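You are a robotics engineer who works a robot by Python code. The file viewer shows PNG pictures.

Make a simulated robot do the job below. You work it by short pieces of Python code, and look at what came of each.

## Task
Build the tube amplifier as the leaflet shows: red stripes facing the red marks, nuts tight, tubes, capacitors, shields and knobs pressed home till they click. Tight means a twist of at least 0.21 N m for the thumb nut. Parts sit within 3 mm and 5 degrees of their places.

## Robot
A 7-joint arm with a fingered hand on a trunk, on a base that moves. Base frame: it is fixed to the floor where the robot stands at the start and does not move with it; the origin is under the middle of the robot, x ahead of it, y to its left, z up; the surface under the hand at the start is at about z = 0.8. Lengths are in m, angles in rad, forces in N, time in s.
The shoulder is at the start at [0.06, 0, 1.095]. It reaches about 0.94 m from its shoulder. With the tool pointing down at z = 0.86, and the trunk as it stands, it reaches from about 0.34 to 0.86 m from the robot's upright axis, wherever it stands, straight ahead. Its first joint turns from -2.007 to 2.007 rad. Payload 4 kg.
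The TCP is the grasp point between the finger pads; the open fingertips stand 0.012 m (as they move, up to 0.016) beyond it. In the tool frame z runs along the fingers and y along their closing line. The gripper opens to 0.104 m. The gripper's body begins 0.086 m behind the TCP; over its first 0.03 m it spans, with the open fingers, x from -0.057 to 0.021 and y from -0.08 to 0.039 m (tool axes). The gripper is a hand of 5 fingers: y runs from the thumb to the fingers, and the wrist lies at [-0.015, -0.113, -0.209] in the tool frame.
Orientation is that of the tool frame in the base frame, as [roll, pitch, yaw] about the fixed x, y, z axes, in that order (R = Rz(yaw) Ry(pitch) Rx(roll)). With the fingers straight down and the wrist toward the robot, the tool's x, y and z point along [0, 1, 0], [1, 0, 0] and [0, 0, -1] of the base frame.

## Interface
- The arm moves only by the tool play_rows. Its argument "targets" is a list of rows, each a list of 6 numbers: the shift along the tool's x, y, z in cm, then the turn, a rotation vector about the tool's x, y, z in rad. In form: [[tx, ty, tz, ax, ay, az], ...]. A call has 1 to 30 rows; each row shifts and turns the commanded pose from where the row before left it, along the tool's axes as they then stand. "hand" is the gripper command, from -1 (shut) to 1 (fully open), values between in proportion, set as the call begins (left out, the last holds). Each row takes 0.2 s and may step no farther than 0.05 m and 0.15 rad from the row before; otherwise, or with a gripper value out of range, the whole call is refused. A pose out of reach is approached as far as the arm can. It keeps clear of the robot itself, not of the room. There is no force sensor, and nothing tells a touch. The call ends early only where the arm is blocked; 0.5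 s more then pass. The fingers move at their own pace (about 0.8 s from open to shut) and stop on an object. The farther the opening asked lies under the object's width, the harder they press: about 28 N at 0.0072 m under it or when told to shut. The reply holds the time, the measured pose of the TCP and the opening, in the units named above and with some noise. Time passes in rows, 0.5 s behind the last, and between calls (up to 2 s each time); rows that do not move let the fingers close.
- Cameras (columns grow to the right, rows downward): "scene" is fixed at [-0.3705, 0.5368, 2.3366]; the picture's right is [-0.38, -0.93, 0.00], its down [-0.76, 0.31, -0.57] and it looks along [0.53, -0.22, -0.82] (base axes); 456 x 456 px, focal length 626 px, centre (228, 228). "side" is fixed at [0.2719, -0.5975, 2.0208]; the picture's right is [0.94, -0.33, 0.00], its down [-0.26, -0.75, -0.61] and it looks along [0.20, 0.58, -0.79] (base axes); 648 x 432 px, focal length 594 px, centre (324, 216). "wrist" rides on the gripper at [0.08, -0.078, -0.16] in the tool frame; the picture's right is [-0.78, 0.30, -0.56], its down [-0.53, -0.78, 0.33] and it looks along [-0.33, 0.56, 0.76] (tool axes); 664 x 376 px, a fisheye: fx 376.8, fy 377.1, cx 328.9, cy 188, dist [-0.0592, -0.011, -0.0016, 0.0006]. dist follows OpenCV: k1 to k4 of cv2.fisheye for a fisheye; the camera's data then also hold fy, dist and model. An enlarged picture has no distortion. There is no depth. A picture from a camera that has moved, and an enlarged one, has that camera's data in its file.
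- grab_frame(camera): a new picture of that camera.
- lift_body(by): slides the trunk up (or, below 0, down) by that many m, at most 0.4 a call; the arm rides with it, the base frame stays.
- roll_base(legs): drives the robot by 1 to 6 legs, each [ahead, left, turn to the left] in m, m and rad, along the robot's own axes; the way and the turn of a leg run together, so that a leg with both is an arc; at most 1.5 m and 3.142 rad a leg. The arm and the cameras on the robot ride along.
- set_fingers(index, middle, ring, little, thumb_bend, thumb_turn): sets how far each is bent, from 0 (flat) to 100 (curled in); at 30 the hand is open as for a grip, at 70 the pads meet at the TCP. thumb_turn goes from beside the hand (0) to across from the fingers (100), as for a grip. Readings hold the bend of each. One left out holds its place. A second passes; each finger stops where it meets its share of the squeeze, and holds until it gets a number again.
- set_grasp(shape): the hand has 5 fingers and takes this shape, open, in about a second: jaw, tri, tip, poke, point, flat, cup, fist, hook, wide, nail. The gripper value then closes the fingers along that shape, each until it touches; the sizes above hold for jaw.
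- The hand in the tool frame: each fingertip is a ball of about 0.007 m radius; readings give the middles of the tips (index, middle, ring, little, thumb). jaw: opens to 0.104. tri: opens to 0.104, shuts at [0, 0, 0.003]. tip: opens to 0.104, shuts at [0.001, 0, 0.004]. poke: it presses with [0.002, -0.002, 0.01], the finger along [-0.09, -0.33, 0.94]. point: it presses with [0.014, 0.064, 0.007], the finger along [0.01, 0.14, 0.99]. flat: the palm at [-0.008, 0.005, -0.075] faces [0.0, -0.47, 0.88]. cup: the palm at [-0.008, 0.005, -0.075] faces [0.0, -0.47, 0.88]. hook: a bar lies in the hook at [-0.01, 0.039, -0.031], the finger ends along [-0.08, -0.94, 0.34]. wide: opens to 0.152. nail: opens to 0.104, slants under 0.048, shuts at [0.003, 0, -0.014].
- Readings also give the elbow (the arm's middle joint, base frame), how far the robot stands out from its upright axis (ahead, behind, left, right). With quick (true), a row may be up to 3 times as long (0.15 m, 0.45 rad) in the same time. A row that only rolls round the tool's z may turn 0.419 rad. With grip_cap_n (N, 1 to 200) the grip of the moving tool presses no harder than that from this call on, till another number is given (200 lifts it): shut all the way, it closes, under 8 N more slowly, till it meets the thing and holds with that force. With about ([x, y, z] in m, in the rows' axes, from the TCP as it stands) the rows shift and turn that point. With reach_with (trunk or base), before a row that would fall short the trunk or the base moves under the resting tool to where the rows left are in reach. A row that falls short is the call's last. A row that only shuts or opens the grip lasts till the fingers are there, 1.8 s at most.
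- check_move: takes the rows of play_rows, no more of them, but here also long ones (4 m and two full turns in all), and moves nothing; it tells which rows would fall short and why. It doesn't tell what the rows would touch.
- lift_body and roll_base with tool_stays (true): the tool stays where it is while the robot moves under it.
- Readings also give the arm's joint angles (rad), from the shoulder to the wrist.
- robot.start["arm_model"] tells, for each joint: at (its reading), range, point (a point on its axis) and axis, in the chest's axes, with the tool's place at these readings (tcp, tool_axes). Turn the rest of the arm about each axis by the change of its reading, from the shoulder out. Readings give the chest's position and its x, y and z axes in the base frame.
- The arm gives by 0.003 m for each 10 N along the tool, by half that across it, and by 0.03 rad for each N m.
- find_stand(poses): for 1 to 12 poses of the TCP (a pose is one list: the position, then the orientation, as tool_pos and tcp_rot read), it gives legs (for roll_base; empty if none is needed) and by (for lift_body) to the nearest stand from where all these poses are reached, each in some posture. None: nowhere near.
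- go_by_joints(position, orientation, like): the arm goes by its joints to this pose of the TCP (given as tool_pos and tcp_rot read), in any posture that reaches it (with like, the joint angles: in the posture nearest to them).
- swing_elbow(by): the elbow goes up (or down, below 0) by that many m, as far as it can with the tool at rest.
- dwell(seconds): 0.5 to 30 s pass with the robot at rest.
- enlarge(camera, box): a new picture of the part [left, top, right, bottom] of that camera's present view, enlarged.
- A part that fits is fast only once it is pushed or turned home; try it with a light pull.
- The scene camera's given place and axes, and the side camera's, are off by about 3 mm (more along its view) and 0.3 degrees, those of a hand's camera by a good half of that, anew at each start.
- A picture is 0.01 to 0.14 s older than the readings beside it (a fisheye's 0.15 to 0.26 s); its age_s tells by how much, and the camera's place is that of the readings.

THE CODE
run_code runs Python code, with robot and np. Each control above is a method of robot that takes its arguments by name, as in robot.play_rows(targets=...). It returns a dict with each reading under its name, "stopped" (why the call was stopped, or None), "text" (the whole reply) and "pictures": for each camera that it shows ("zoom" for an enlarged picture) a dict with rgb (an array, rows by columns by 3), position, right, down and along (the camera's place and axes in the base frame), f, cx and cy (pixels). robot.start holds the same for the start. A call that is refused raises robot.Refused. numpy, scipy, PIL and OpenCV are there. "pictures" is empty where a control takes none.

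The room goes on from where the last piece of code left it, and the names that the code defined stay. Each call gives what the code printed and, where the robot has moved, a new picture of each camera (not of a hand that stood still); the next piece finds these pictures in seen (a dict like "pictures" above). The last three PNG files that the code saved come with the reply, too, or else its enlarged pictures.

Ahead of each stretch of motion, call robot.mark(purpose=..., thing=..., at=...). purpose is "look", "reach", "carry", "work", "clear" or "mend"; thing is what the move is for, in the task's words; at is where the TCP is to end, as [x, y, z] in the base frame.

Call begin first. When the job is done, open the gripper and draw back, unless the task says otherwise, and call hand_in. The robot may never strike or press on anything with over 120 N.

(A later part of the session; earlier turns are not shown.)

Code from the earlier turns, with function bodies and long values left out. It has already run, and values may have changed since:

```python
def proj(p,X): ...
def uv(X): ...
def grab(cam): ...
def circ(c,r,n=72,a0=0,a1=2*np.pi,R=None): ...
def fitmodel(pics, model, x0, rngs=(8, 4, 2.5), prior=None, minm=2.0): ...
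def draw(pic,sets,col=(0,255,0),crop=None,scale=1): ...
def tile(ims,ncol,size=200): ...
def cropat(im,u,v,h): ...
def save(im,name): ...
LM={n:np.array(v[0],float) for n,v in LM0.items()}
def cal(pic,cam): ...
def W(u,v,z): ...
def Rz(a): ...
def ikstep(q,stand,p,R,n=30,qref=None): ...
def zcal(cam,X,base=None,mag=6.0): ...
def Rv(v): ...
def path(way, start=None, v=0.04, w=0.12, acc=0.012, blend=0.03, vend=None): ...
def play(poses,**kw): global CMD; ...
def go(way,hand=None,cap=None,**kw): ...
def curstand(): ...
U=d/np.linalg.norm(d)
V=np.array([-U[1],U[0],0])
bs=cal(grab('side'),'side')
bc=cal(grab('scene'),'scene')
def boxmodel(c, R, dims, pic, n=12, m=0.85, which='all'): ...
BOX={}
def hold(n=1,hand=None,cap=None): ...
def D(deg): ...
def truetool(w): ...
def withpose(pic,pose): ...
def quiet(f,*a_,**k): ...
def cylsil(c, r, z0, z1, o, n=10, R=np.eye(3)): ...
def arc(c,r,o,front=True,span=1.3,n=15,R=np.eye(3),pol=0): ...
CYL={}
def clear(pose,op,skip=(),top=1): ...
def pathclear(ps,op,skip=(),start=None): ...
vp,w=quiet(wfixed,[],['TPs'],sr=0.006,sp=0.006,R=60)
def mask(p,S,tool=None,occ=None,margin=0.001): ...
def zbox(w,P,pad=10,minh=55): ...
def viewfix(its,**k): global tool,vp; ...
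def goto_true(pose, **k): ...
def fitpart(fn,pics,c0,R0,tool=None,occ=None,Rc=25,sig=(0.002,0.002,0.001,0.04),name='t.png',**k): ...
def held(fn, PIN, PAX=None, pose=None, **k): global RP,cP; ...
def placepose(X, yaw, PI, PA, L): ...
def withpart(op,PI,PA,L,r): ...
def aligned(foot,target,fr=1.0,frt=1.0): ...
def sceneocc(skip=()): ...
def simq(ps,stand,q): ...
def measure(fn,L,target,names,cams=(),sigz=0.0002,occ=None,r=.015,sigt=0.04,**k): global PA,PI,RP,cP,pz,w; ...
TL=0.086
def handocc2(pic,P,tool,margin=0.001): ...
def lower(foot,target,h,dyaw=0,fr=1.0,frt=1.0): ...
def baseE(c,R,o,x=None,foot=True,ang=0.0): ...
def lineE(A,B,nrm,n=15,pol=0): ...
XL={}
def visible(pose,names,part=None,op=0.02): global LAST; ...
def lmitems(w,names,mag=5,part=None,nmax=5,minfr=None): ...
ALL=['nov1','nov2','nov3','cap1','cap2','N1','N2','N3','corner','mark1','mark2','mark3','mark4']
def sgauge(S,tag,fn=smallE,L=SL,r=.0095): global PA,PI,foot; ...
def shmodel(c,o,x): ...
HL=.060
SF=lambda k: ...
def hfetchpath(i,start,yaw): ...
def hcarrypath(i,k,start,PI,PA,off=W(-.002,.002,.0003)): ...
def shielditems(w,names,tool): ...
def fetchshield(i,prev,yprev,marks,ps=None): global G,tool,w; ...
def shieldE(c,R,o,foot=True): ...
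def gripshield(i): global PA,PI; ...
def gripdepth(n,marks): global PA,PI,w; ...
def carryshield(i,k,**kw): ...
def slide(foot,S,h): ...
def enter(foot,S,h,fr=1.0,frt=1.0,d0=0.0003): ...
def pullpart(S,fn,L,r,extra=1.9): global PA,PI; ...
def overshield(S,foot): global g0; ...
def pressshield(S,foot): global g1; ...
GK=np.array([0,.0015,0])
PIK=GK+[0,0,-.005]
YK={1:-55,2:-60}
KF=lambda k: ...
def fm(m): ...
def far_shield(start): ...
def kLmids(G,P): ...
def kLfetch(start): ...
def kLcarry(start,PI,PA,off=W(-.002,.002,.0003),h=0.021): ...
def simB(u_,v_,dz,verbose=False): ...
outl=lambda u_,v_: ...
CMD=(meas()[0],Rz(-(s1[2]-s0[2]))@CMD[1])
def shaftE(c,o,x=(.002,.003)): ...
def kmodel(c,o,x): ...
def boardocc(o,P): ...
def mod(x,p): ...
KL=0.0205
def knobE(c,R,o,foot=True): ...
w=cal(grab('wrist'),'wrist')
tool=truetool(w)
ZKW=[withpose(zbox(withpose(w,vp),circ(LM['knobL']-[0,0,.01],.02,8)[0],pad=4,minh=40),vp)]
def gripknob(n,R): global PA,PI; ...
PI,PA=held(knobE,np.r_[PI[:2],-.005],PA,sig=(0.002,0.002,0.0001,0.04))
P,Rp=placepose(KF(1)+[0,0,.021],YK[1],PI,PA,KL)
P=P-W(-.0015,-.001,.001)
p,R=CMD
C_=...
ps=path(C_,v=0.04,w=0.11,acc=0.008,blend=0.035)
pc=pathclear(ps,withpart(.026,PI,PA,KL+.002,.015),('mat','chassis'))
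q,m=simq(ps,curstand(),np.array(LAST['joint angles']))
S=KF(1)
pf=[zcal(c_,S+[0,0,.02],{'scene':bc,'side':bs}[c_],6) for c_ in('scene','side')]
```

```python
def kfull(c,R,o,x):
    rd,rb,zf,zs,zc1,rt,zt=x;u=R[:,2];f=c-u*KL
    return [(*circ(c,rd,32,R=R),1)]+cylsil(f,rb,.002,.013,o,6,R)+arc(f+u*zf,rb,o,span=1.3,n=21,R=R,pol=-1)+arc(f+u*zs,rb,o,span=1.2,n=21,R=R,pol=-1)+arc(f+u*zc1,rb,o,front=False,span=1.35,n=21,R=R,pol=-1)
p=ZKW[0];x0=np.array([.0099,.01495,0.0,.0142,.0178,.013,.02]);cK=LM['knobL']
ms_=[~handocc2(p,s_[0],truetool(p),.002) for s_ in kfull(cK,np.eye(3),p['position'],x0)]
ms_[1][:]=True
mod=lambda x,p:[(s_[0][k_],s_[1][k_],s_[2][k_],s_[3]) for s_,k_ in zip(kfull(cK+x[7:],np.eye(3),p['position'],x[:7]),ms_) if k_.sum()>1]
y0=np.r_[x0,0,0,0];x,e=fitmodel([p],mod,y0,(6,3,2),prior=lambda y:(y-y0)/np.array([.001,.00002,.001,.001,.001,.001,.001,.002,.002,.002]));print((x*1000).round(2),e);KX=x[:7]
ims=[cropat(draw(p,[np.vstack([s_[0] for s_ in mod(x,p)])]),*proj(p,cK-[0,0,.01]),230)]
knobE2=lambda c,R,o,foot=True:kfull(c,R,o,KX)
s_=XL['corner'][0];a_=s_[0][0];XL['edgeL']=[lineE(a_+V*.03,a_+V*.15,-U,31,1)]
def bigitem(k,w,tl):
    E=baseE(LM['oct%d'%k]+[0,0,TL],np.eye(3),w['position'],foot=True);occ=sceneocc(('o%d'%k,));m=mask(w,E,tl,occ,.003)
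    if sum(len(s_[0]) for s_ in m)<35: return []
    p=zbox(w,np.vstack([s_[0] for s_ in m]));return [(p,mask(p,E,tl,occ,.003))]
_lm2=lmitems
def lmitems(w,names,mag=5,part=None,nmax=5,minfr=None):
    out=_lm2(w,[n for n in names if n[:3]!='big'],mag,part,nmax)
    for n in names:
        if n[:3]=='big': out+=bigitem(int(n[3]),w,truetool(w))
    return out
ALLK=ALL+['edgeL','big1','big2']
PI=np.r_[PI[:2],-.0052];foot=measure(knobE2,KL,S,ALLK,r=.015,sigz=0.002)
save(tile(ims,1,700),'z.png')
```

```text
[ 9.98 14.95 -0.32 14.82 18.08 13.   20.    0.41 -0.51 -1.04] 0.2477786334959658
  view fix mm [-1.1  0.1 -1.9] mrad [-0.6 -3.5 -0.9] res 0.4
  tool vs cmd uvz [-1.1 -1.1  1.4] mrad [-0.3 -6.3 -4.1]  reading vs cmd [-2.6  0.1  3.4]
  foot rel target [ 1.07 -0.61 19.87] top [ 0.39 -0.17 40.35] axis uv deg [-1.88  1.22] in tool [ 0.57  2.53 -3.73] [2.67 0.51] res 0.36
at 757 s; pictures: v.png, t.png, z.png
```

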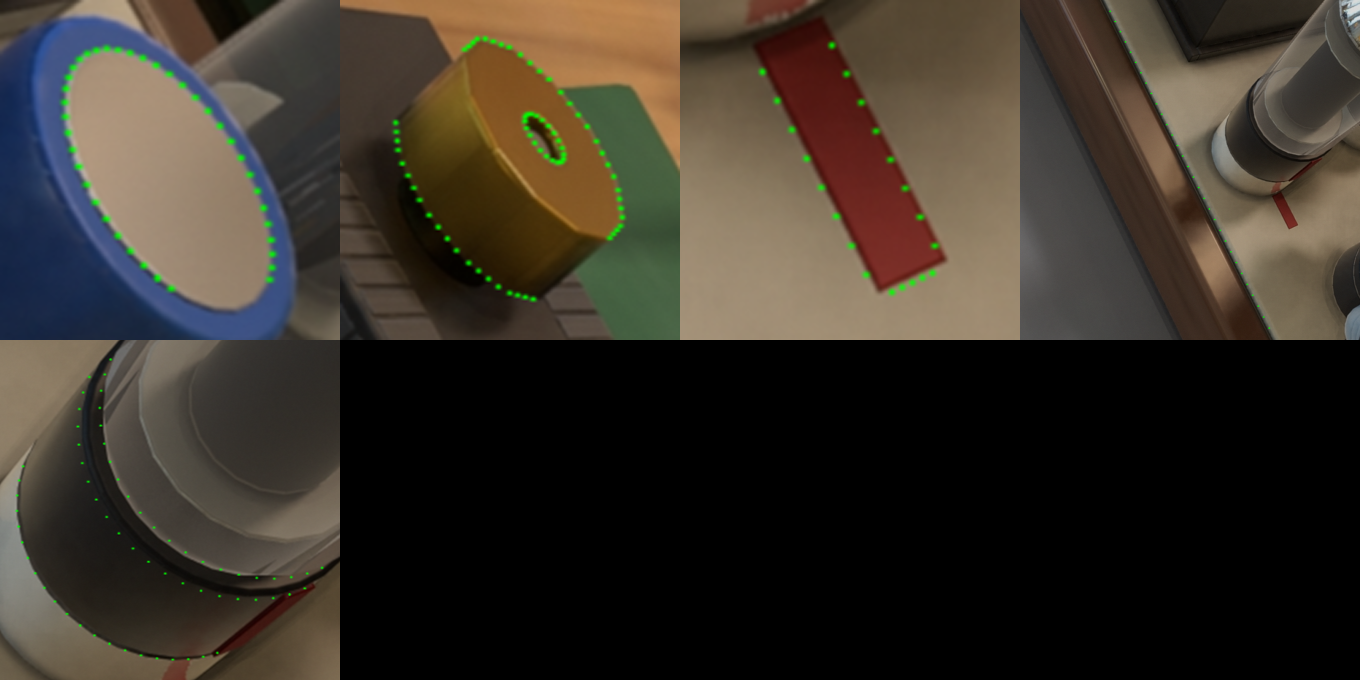

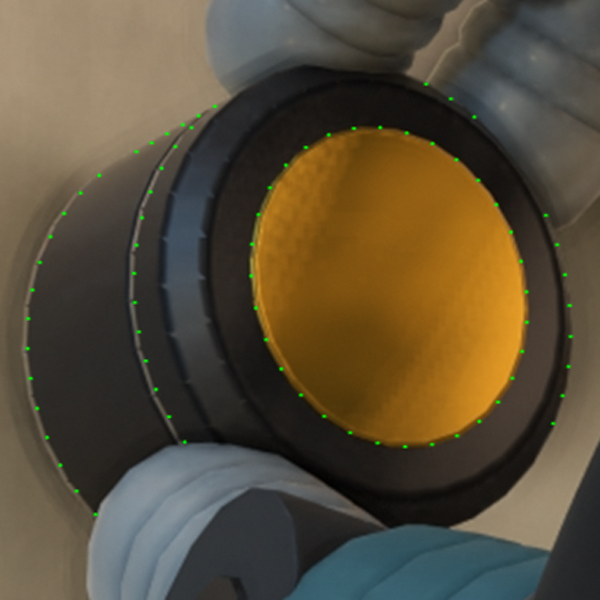

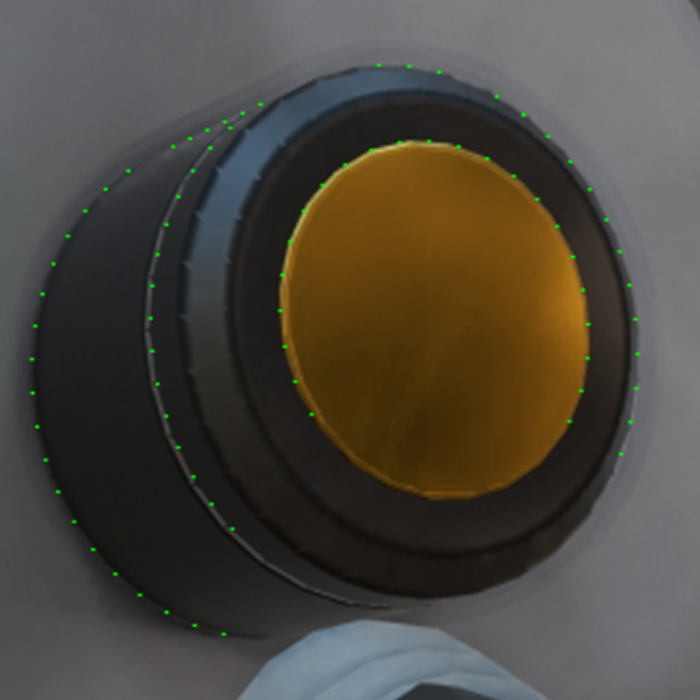

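```python
ALLK=ALL+['edgeL']
PI=np.r_[PI[:2],-.0040];foot=measure(knobE2,KL,S,ALLK,r=.015,sigz=0.00002);g0=(tool[0]-CMD[0])[2]*1000;PI0,PA0=PI.copy(),PA.copy()
enter(foot,S,0.010,frt=0.85,d0=0.001)
foot=measure(knobE2,KL,S,ALLK,r=.015,sigz=0.00002)
```

```text
view fix mm [-1.5 -0.5 -2.1] mrad [-0.4 -4.4  1.1] res 0.19
  tool vs cmd uvz [-0.6 -1.4  1.1] mrad [-0.1 -7.3 -2.1]  reading vs cmd [-2.6  0.1  3.4]
  foot rel target [ 1.43 -0.83 19.86] top [ 0.74 -0.41 40.34] axis uv deg [-1.91  1.16] in tool [ 0.68  2.39 -4.  ] [2.67 0.5 ] res 0.27
  view fix mm [-2.3  0.4 -5.6] mrad [-11.9 -11.9   1.5] res 0.36
  tool vs cmd uvz [-0.4 -1.1  1. ] mrad [ -8.6 -18.5  -1.9]  reading vs cmd [-2.5  0.2  5. ]
  foot rel target [0.78 0.35 9.97] top [ 0.66  0.14 30.47] axis uv deg [-0.35 -0.58] in tool [ 0.21  2.79 -4.01] [2.03 0.82] res 0.38
at 759 s; pictures: scene, wrist, side, v.png, t.png
```

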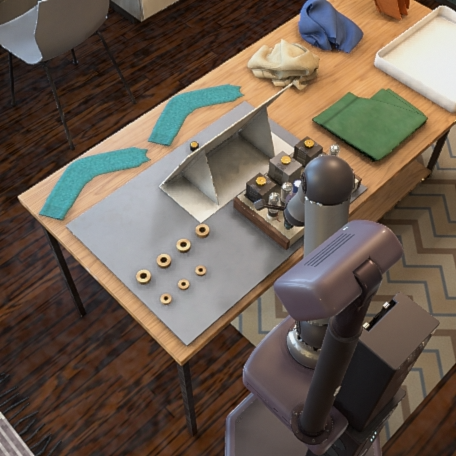

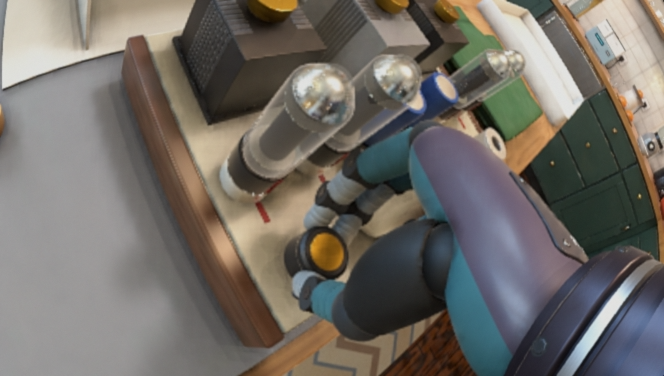

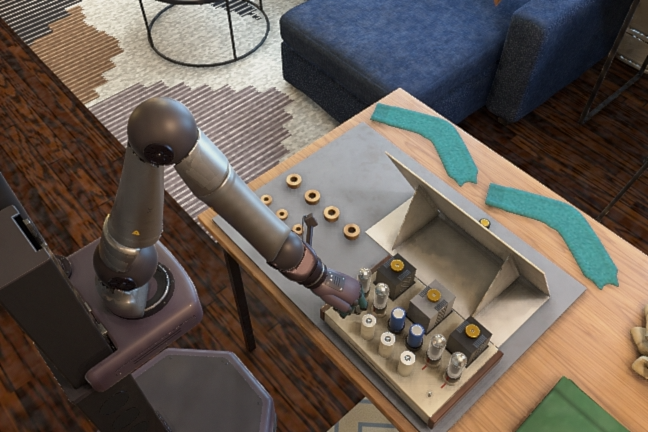

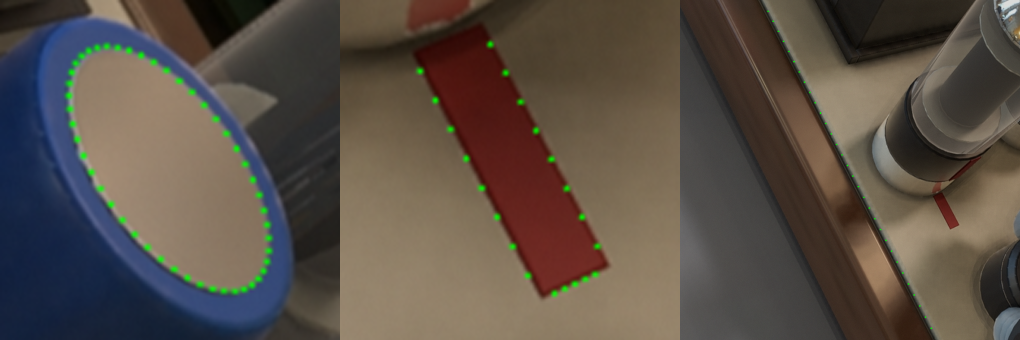

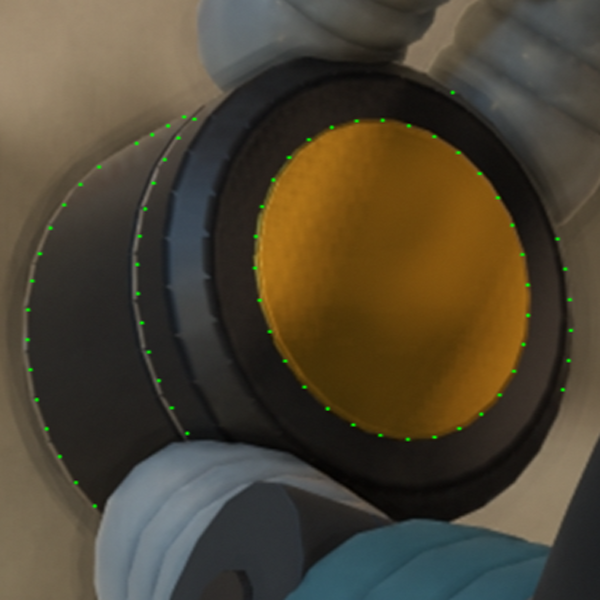

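```python
rs=[robot.grab_frame(camera='wrist') for _ in range(8)]
print([k_ for k_ in rs[0] if k_!='pictures'])
pp=np.array([truetool(cal(r_['pictures']['wrist'],'wrist'))[0] for r_ in rs]);print(((uv(pp.mean(0))-uv(CMD[0]))*1000).round(2),(pp.std(0)*1000).round(2))
save(rs[0]['pictures']['wrist']['rgb'],'w.png')
pf2=[zcal(c_,S+[0,0,.02],{'scene':bc,'side':bs}[c_],6) for c_ in('scene','side')]
save(tile([cropat(draw(p,[np.vstack([s_[0] for s_ in knobE(cP,RP,p['position'])+shaftE(LM['shaft1'],p['position'])])],scale=3),*(3*proj(p,S+[0,0,.02])),300) for p in pf2],2,700),'z.png')
```

```text
['stopped', 'text', 'taken']
[-1.73 -0.37  5.04] [0. 0. 0.]
at 759 s; pictures: w.png, z.png
```

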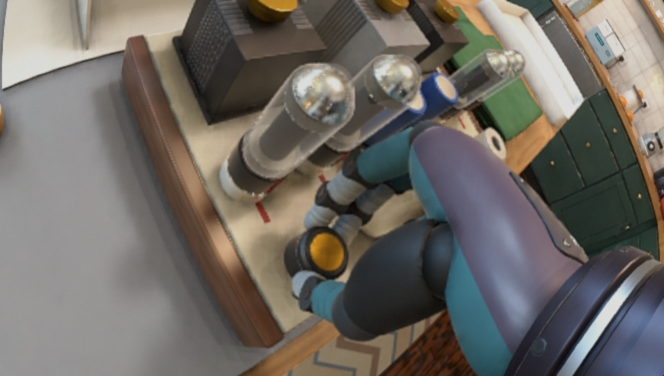

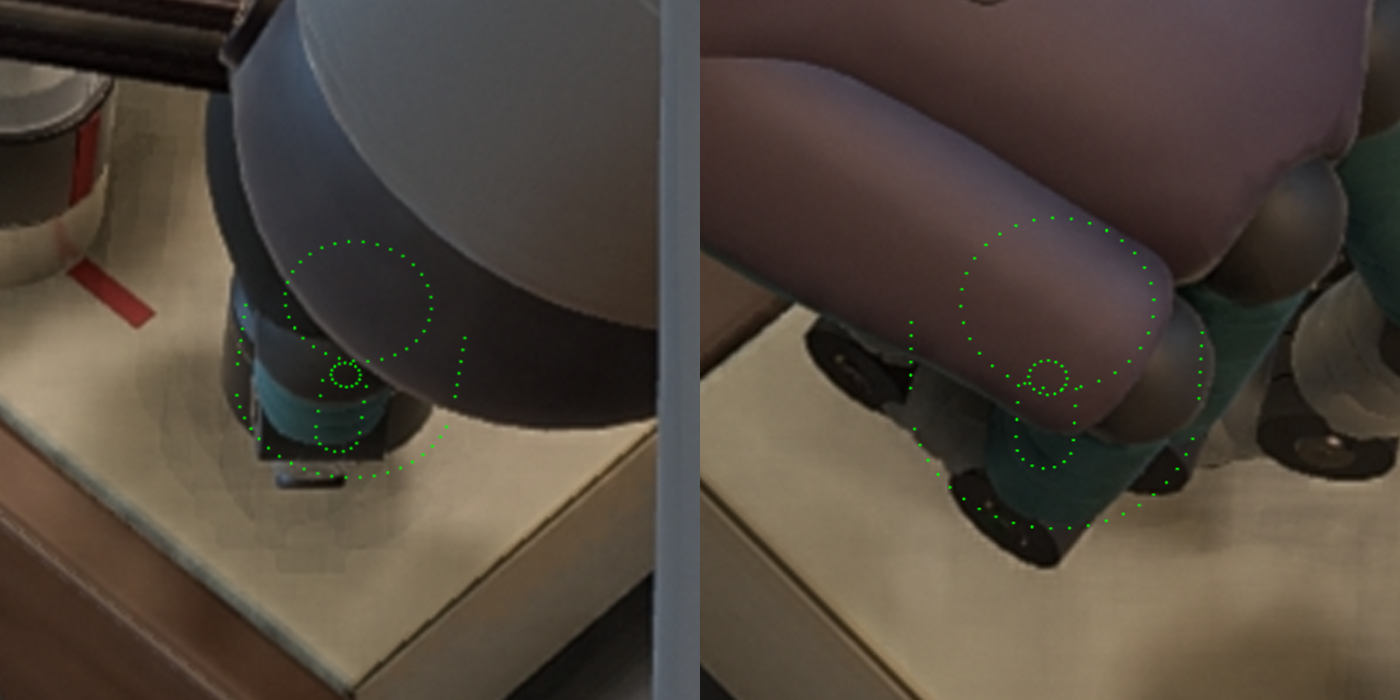

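```python
print(BOX)
def cylocc(skip=()):
    def f(o,P):
        out=np.zeros(len(P),bool);t=np.linspace(0.02,0.985,120)[:,None,None];X=(o+t*(P-o)[None]).reshape(-1,3)
        for n,(c,r,rr) in CYL.items():
            if n not in skip: out|=((np.hypot(X[:,0]-c[0],X[:,1]-c[1])<r+.002)&(X[:,2]<c[2]+.002)&(X[:,2]>.81)).reshape(120,-1).any(0)
        return out
    return f
def boxitem(n,w):
    E=[e_[:4] for e_ in boxmodel(LM[n],Rz(BOX[n][0]),np.array(BOX[n][1]),w,16) if not(e_[4][0]!=2 and e_[4][2]==-1)];tl=truetool(w);m=mask(w,E,tl,cylocc(),.003)
    if len(m)<3: return []
    p=zbox(w,np.vstack([s_[0] for s_ in m]));return [(p,mask(p,m,tl,cylocc(),.003))]
w=cal(grab('wrist'),'wrist');its=lmitems(w,['mark1','cap2'],part=(KL,.015))+boxitem('T1s',w)
viewfix(its,sp=0.004,sr=0.006);p=withpose(its[-1][0],vp);save(draw(p,[np.vstack([s_[0] for s_ in its[-1][1]])]),'z.png')
wv=withpose(w,vp);p2=withpose(zbox(wv,np.vstack([s_[0] for s_ in XL['corner']]),pad=4),vp);save(draw(p2,[np.vstack([s_[0] for s_ in XL['corner']+XL['mark1']])]),'y.png')
```

```text
{'T1': (np.float64(0.5912145825977642), array([0.065 , 0.0578, 0.0596])), 'T2': (np.float64(0.8162839536206301), array([0.065 , 0.0577, 0.0597])), 'TP': (np.float64(-0.9923948666374043), array([0.0798, 0.0573, 0.0674])), 'TPs': (np.float64(0.38465855173420027), array([0.0795, 0.058 , 0.064 ])), 'T2s': (np.float64(0.382810346258713), array([0.065 , 0.058 , 0.0558])), 'T1s': (np.float64(0.3873760556884837), array([0.065 , 0.058 , 0.0558]))}
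  view fix mm [-0.8 -1.1  0.9] mrad [6.2 1.5 0.2] res 0.29
  tool vs cmd uvz [-2.1 -1.3  5.2] mrad [ 9.5 -5.  -3.3]  reading vs cmd [-2.5  0.2  5. ]
at 759 s; pictures: v.png, z.png, y.png
```

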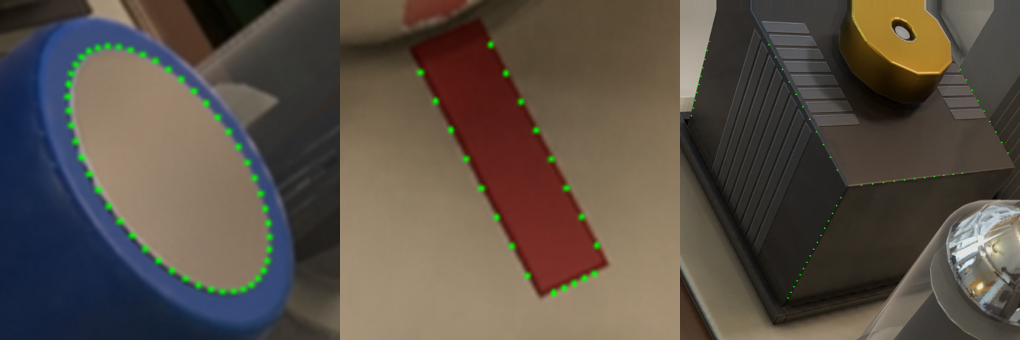

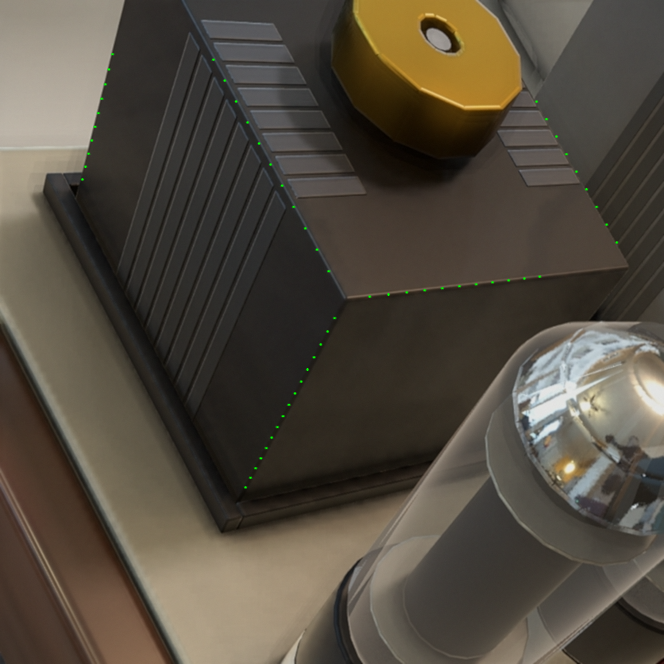

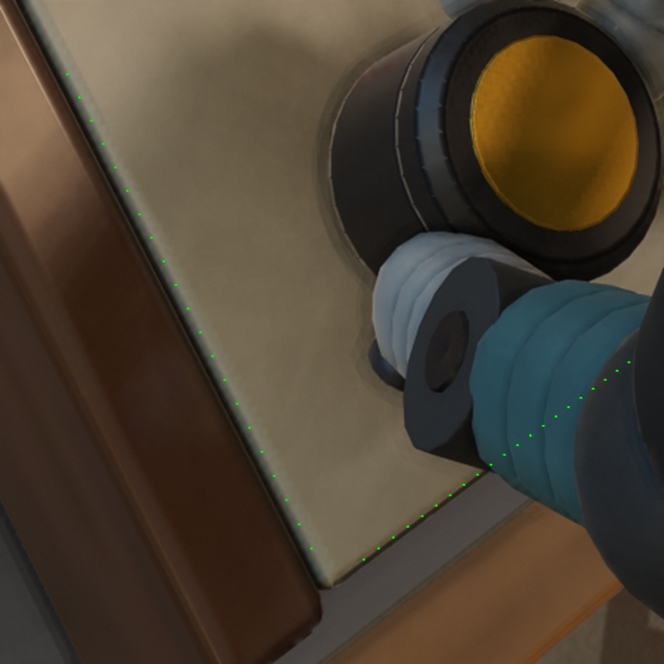

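```python
_lm3=lmitems
def lmitems(w,names,mag=5,part=None,nmax=5,minfr=None):
    out=_lm3(w,[n for n in names if n not in('T1s','TPs','T2s')],mag,part,nmax)
    for n in names:
        if n in('T1s','TPs','T2s'): out+=boxitem(n,w)
    return out
ALLK=['mark1','mark2','cap1','cap2','N1','N2','N3','T1s']
PI,PA=PI0.copy(),PA0.copy();foot=measure(knobE2,KL,S,ALLK,r=.015,sigz=0.002)
print('free range');PI,PA=PI0.copy(),PA0.copy();foot=measure(knobE2,KL,S,ALLK,r=.015,sigz=0.00002)
p=pf2[0];print(p['rgb'].shape)
ims=[cropat(draw(p,[np.vstack([s_[0] for s_ in knobE(cP,RP,p['position'])[1:]+XL['mark1']+shaftE(LM['shaft1'],p['position'])])],scale=4),*(4*proj(p,S+[0,0,.02]+V*.012)),400)]
save(tile(ims,1,1000),'z.png')
```

```text
view fix mm [-0.8 -1.1  0.9] mrad [6.3 1.4 0.2] res 0.28
  tool vs cmd uvz [-2.1 -1.3  5.2] mrad [ 9.5 -5.1 -3.2]  reading vs cmd [-2.5  0.2  5. ]
  foot rel target [-1.52  0.05 14.63] top [-1.24 -0.02 35.12] axis uv deg [ 0.79 -0.2 ] in tool [ 0.42  2.57 -4.49] [2.14 0.76] res 0.32
free range
  view fix mm [-0.8 -1.1  0.9] mrad [6.3 1.4 0.3] res 0.28
  tool vs cmd uvz [-2.1 -1.3  5.2] mrad [ 9.6 -5.2 -3.2]  reading vs cmd [-2.5  0.2  5. ]
  foot rel target [-1.29  0.04 14.15] top [-0.96 -0.05 34.65] axis uv deg [ 0.9  -0.25] in tool [ 0.22  2.78 -4.02] [2.04 0.83] res 0.39
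(456, 456, 3)
at 759 s; pictures: v.png, t.png, z.png
```

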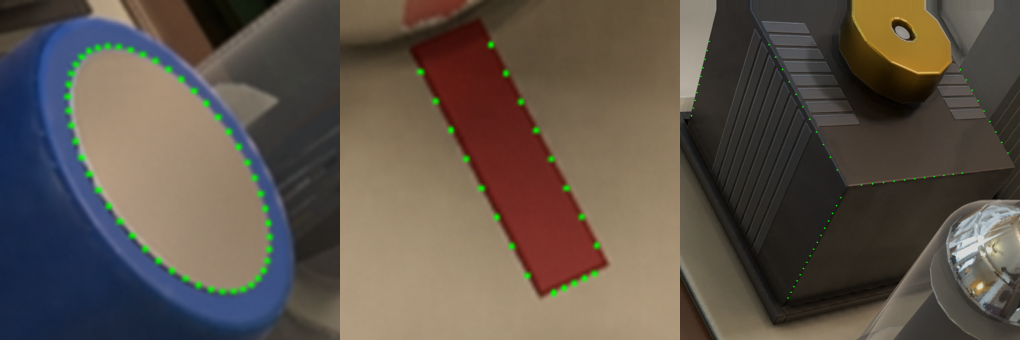

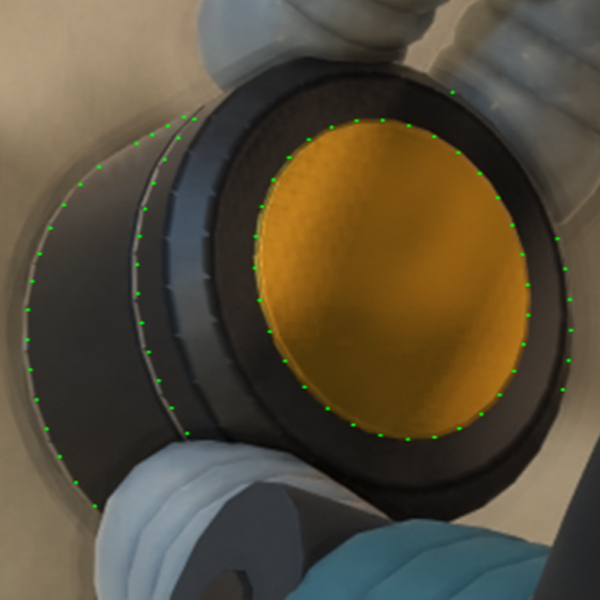

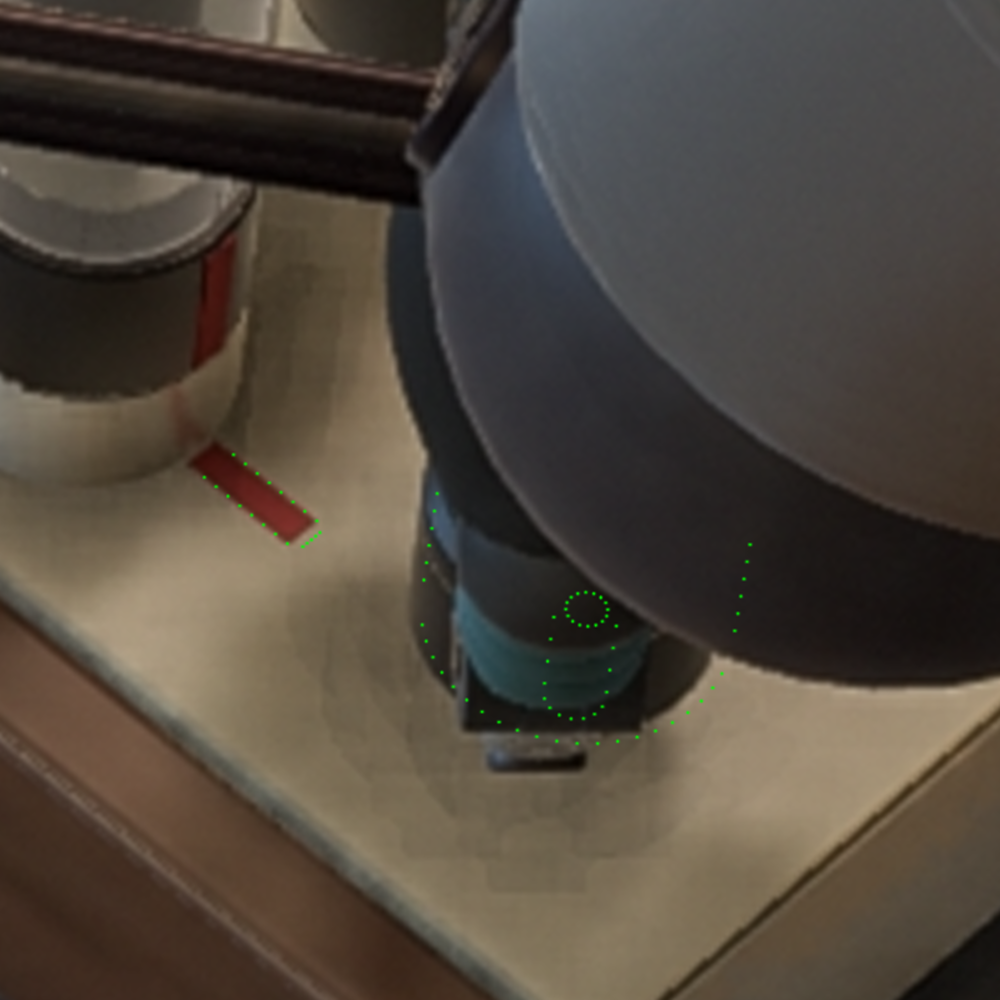

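```python
def localfix(p,sets):
    # shift a fixed camera's picture so that near landmarks fit
    def mod(x,q): return [(s_[0]+p['right']*x[0]+p['down']*x[1],*s_[1:]) for s_ in sets]
    x,e=fitmodel([p],mod,[0.,0.],(5,3,2));q=dict(p);q['position']=p['position']-p['right']*x[0]-p['down']*x[1];print('  local fix',(x*1000).round(2),round(e,2));return q
def knobboth(S,cam,sets,occ=None,sigz=0.002):
    global cP,RP,PI,PA
    p=localfix(zcal(cam,S+[0,0,.02],{'scene':bc,'side':bs}[cam],6),sets);pw=pz[0];c0,R0=cP,RP
    Es=[s_ for s_ in knobE(c0,R0,p['position'])[1:]];Es=cylsil(c0-R0[:,2]*KL,.01495,.001,.016,p['position'],10,R0)+arc(c0-R0[:,2]*KL,.01495,p['position'],span=1.5,n=45,R=R0)
    sets_={id(pw):mask(pw,knobE2(c0,R0,pw['position']),tool),id(p):[(*s_[:3],-1) for s_ in mask(p,Es,tool,sceneocc(),0.0005)]}
    def mod(x,q):
        Q=Rv([x[3],x[4],0]);return [((P-c0)@Q.T+c0+x[:3],T@Q.T,E_@Q.T,pol) for P,T,E_,pol in sets_[id(q)]]
    x,e=fitmodel([pw,p],mod,np.zeros(5),(5,3,2),prior=lambda y:y/np.array([.002,.002,sigz,.04,.04]))
    cP,RP=c0+x[:3],Rv([x[3],x[4],0])@R0;PI,PA=tool[1].T@(cP-tool[0]),tool[1].T@RP;f=cP-RP[:,2]*KL
    print('  both: foot',((uv(f)-uv(S))*1000).round(2),'tilt',np.degrees(uv(RP[:,2])[:2]).round(2),'in tool',(PI*1000).round(2),'n',sum(len(s_[0]) for s_ in sets_[id(p)]),'res',round(e,2))
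    save(cropat(draw(p,[np.vstack([s_[0] for s_ in mod(x,p)+sets])],scale=4),*(4*proj(p,S+[0,0,.02]+V*.012)),400),'z.png');return f
foot=knobboth(S,'scene',XL['mark1'])
assert np.linalg.norm((foot-S)[:2]-W(-.0017,.0004,0)[:2])<0.0009
robot.mark(purpose='mend',thing='knob',at=[float(x) for x in CMD[0]+[0,0,.005]])
p1,R1=aligned(foot,S,1.0,0.5);quiet(play,[(CMD[0]+[0,0,.004],CMD[1]),(p1+[0,0,.0055],R1)]+[(p1+[0,0,.0055],R1)]*3)
PI=np.r_[PI[:2],-.0042];foot=measure(knobE2,KL,S,ALLK,r=.015,sigz=0.00002);foot=knobboth(S,'scene',XL['mark1'])
```

```text
local fix [-0.84 -0.59] 0.04
  both: foot [-1.58  0.06 14.73] tilt [ 0.8  -0.21] in tool [ 0.47  2.53 -4.59] n 17 res 0.31
  view fix mm [-1.  -0.6  0.7] mrad [ 4.2  1.  -1.8] res 0.27
  tool vs cmd uvz [-2.5 -2.1  2.6] mrad [ 7.3  1.8 -5. ]  reading vs cmd [-1.9 -0.9  1.7]
  foot rel target [-0.49 -0.67 17.17] top [ 0.02 -1.07 37.66] axis uv deg [ 1.43 -1.1 ] in tool [ 0.05  2.53 -4.21] [0.4  0.76] res 0.28
  local fix [-0.84 -0.64] 0.04
  both: foot [-0.3  -0.67 16.85] tilt [ 1.45 -1.14] in tool [-0.1   2.68 -3.89] n 15 res 0.23
at 760 s; pictures: scene, wrist, side, v.png, t.png, z.png
```

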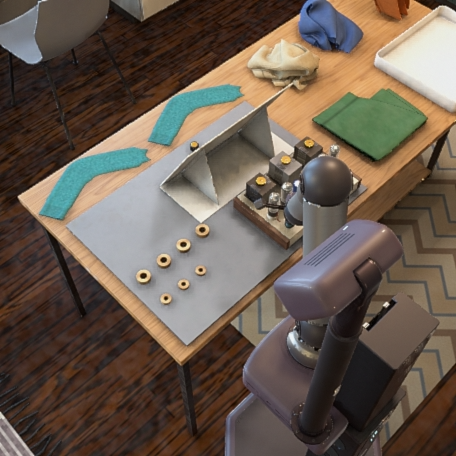

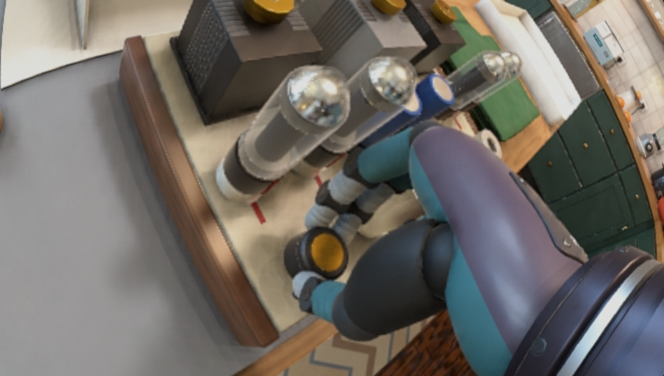

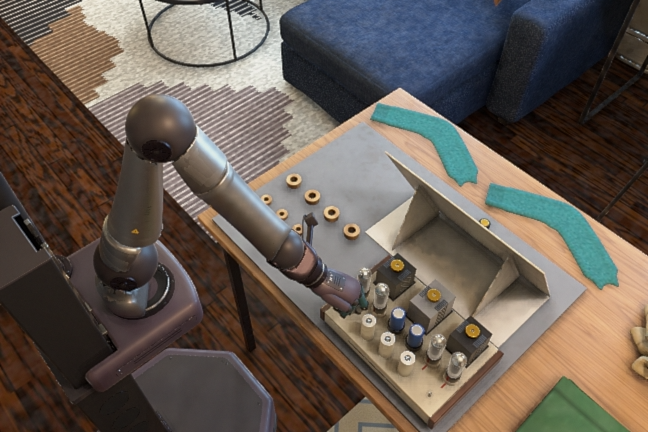

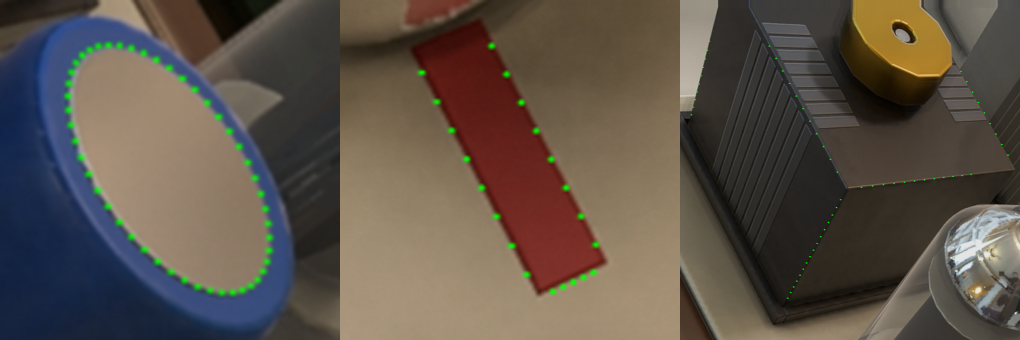

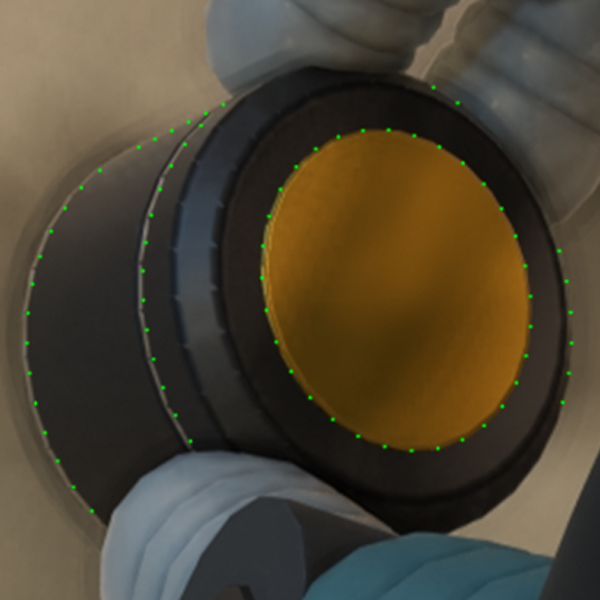

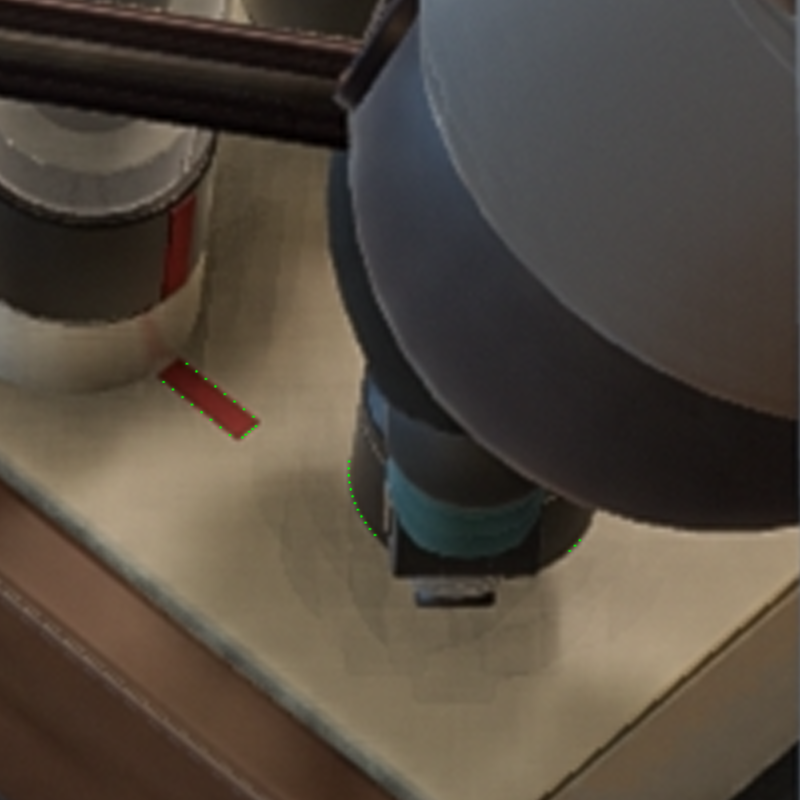

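```python
g0=(tool[0]-CMD[0])[2]*1000
robot.mark(purpose='carry',thing='knob',at=[float(x) for x in CMD[0]-[0,0,.017]])
enter(foot,S,0.0100,fr=0.6,frt=0.6,d0=0.0008)
foot=measure(knobE2,KL,S,ALLK,r=.015,sigz=0.00002);foot=knobboth(S,'scene',XL['mark1'])
```

```text
view fix mm [-1.9 -1.7  1. ] mrad [ 4.7 -0.1 -1.8] res 0.26
  tool vs cmd uvz [-2.8 -1.8  3. ] mrad [ 7.  -4.7 -4.6]  reading vs cmd [-2.2 -2.1  2.9]
  foot rel target [ 0.  -0.1 10.4] top [-0.17 -0.16 30.9 ] axis uv deg [-0.48 -0.16] in tool [-0.11  2.84 -3.89] [1.4  0.38] res 0.36
  local fix [-0.87 -0.6 ] 0.04
  both: foot [ 0.15 -0.07 10.05] tilt [-0.32 -0.26] in tool [-0.25  3.   -3.55] n 8 res 0.37
at 762 s; pictures: scene, wrist, side, v.png, t.png, z.png
```

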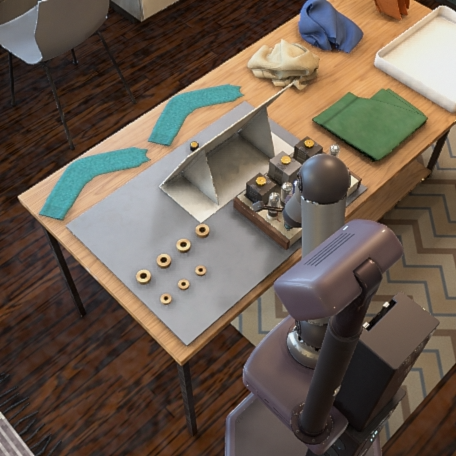

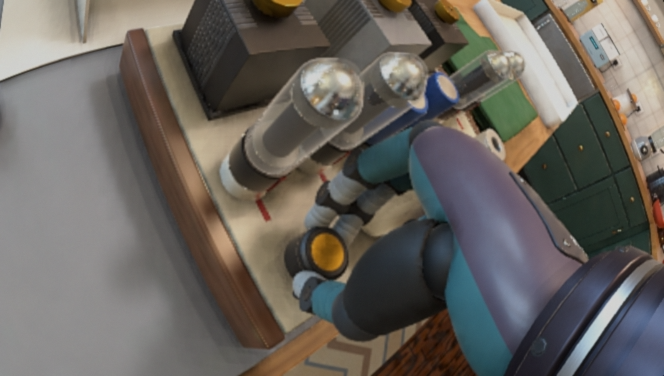

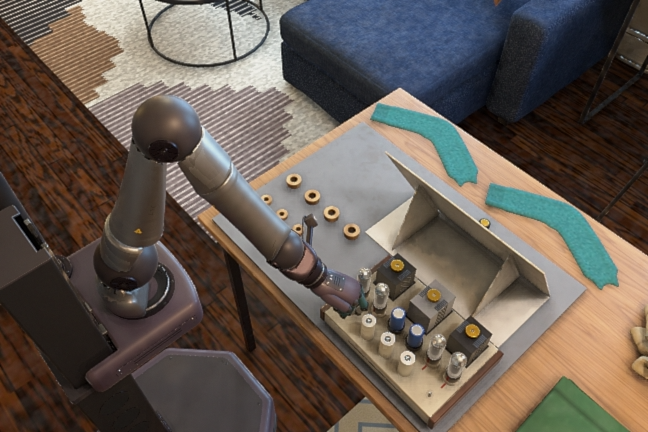

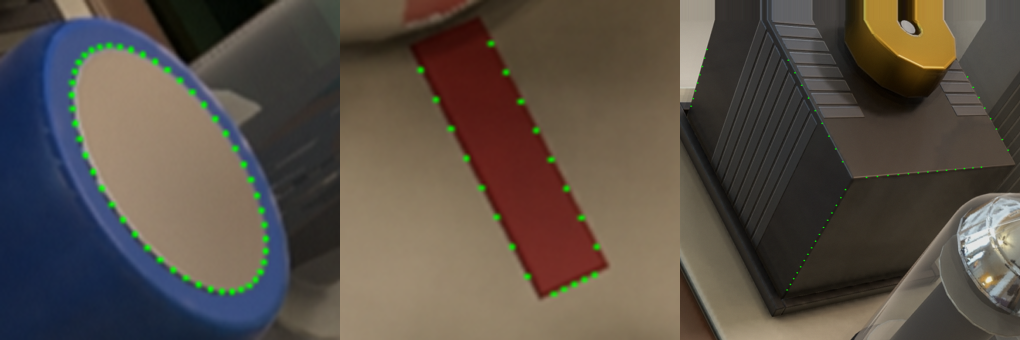

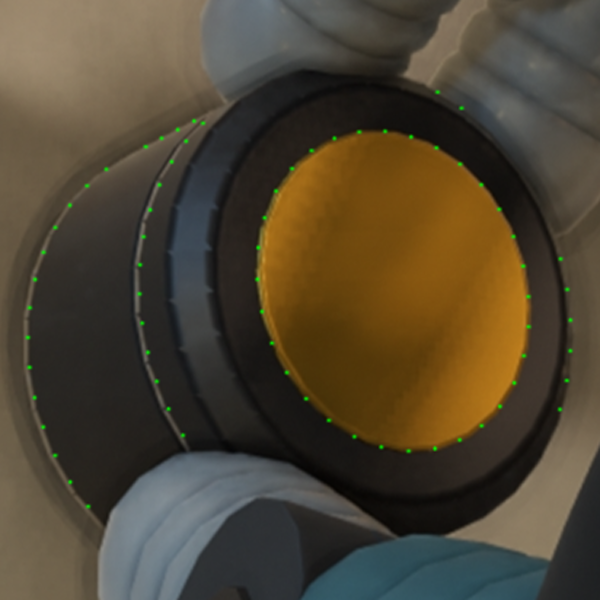

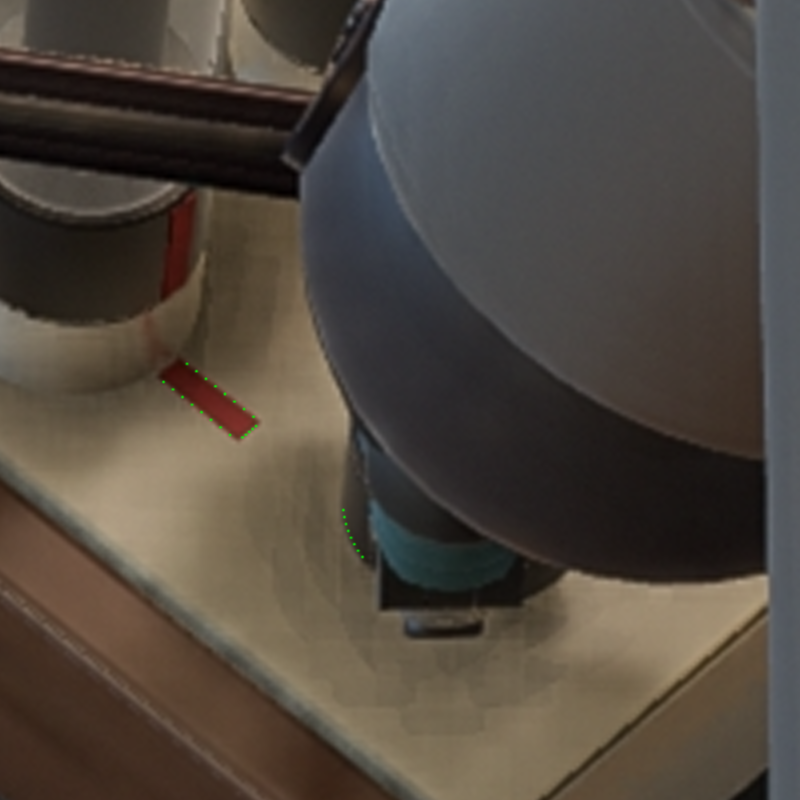

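```python
g0=(tool[0]-CMD[0])[2]*1000-0.2;ALLs=ALL;ALL=ALLK
robot.mark(purpose='work',thing='knob',at=[float(x) for x in CMD[0]-[0,0,foot[2]-S[2]]])
lower(foot,S,-0.0045,fr=0.5,frt=0.5);g1=sgauge(S,'press',knobE2,KL,.015);print('force',(g1['give']-g0)/.3)
```

```text
press give 6.57 onaxis 1.14 side 0.14 cmd 9.46 foot [0.71 0.03 0.04] tilt [0.4 0. ] in tool [-0.5  2.7 -4.5] lat [-1.9 -1.3] tips [[8.0, 19.0], [-8.0, 19.0], [0.0, -17.0]]
force 12.685762705121414
at 764 s; pictures: scene, wrist, side, v.png, t.png
```

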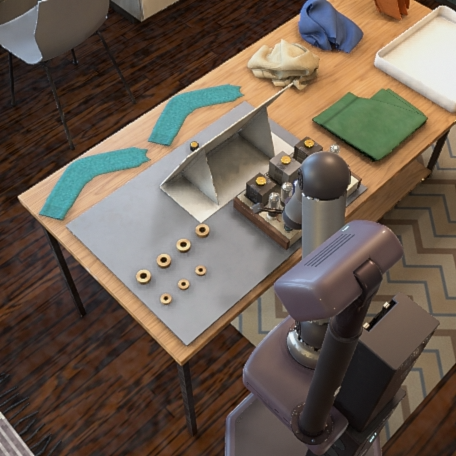

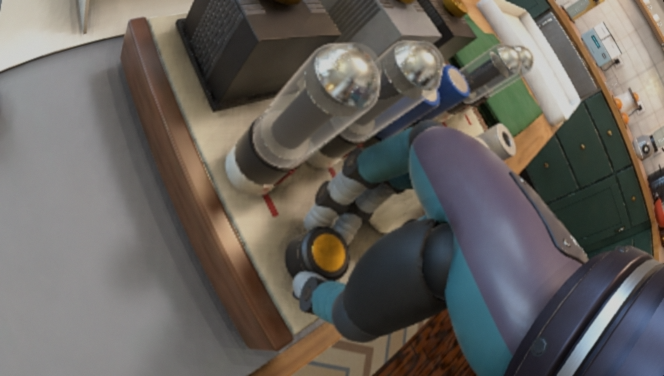

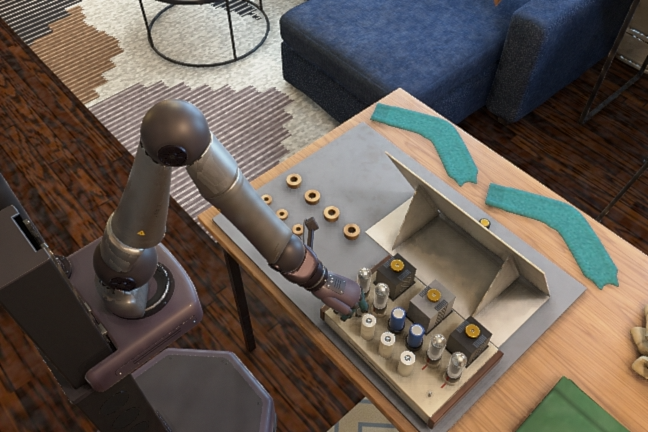

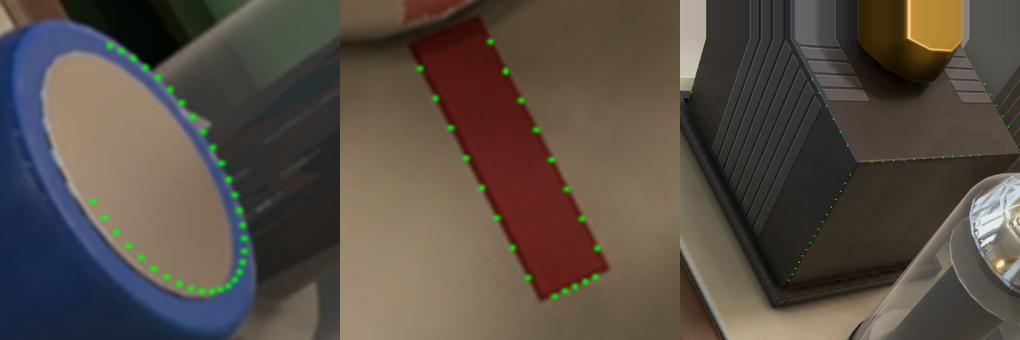

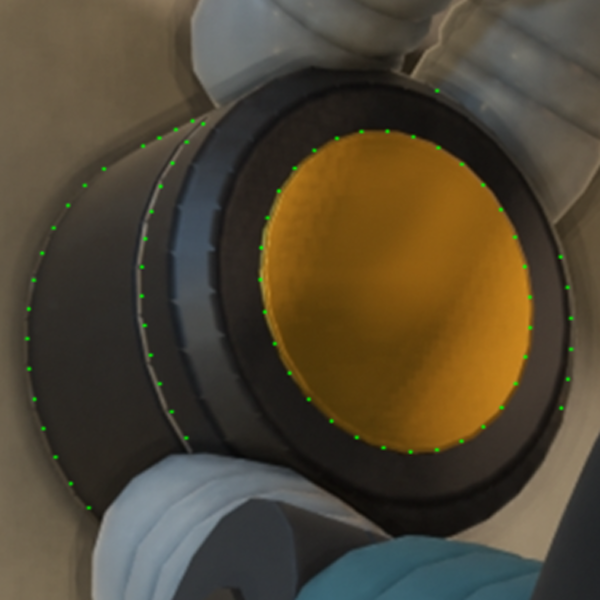

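```python
def topitem(c,w,skip,tl,minfr=0.5):
    E=[(*circ(c,.01448,36),0),(*circ(c,.0068,20),0)];occ=sceneocc(skip);m=mask(w,E,tl,occ,.003)
    if (c-w['position'])@w['along']<0.03 or sum(len(s_[0]) for s_ in m)<minfr*56: return []
    p=zbox(w,circ(c,.016,8)[0]);return [(p,mask(p,E,tl,occ,.003))]
def fix2(first,second,part):
    global w
    w=cal(grab('wrist'),'wrist');its=lmitems(w,first,part=part);quiet(viewfix,its,sp=0.004,sr=0.006)
    its=its+lmitems(w,second,part=part)
    for k in(1,2,3): its+=topitem(SF(k)+[0,0,HL],w,('n%d'%k,),tool)
    v1=vp;viewfix([(withpose(p,v1),e_) for p,e_ in its],R=4,rngs=(5,3,2),sp=0.004,sr=0.006)
def kgauge(S,tag,first,second,sigz=0.002):
    global cP,RP,PI,PA,pz,foot
    fix2(first,second,(KL,.015));c0=tool[0]+tool[1]@PI;R0=tool[1]@PA;wv=withpose(w,vp)
    pz=[withpose(zbox(wv,np.vstack([s_[0] for s_ in knobE2(c0,R0,vp[0])]),pad=22),vp)]
    cP,RP,e=fitpart(knobE2,pz,c0,R0,tool,sceneocc(),sig=(0.002,0.002,sigz,0.03));PI,PA=tool[1].T@(cP-tool[0]),tool[1].T@RP;foot=cP-RP[:,2]*KL
    mid=cP-RP[:,2]*.008;o=vp[0];d=(mid-o)/np.linalg.norm(mid-o);dh_=d[:2]/np.linalg.norm(d[:2]);X=o+d*((S-o)[:2]@dh_)/np.linalg.norm(d[:2])-[0,0,KL-.008]
    G_=dict(give=(tool[0]-CMD[0])[2]*1000,onaxis=(X-S)[2]*1000,side=np.cross(np.r_[dh_,0],X-S)[2]*1000,cmd=(CMD[0]-S)[2]*1000)
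    print(tag,' '.join('%s %.2f'%kv for kv in G_.items()),'foot',((uv(foot)-uv(S))*1000).round(2),'tilt',np.degrees(uv(RP[:,2])[:2]).round(1),'in tool',(PI*1000).round(1));return G_
K1=(['mark1','T1s'],['mark2','cap2','cap1','N1','N2','N3','TPs'])
g1=kgauge(S,'press',*K1)
f_=knobboth(S,'scene',XL['mark1'])
```

```text
view fix mm [-0.2 -0.2 -0.1] mrad [ 0.3 -0.7  1.4] res 0.35
  tool vs cmd uvz [-2.  -1.4  6.3] mrad [ 4.6 -4.7 -5.8]  reading vs cmd [-1.5 -1.9  5.8]
press give 6.28 onaxis 0.95 side 0.03 cmd 9.46 foot [ 0.68  0.02 -0.01] tilt [-0.1 -0.4] in tool [-0.4  2.6 -4.7]
  local fix [-0.9  -0.66] 0.02
  both: foot [0.58 0.03 0.1 ] tilt [-0.02 -0.41] in tool [-0.39  2.49 -4.83] n 6 res 0.35
at 764 s; pictures: v.png, t.png, z.png
```

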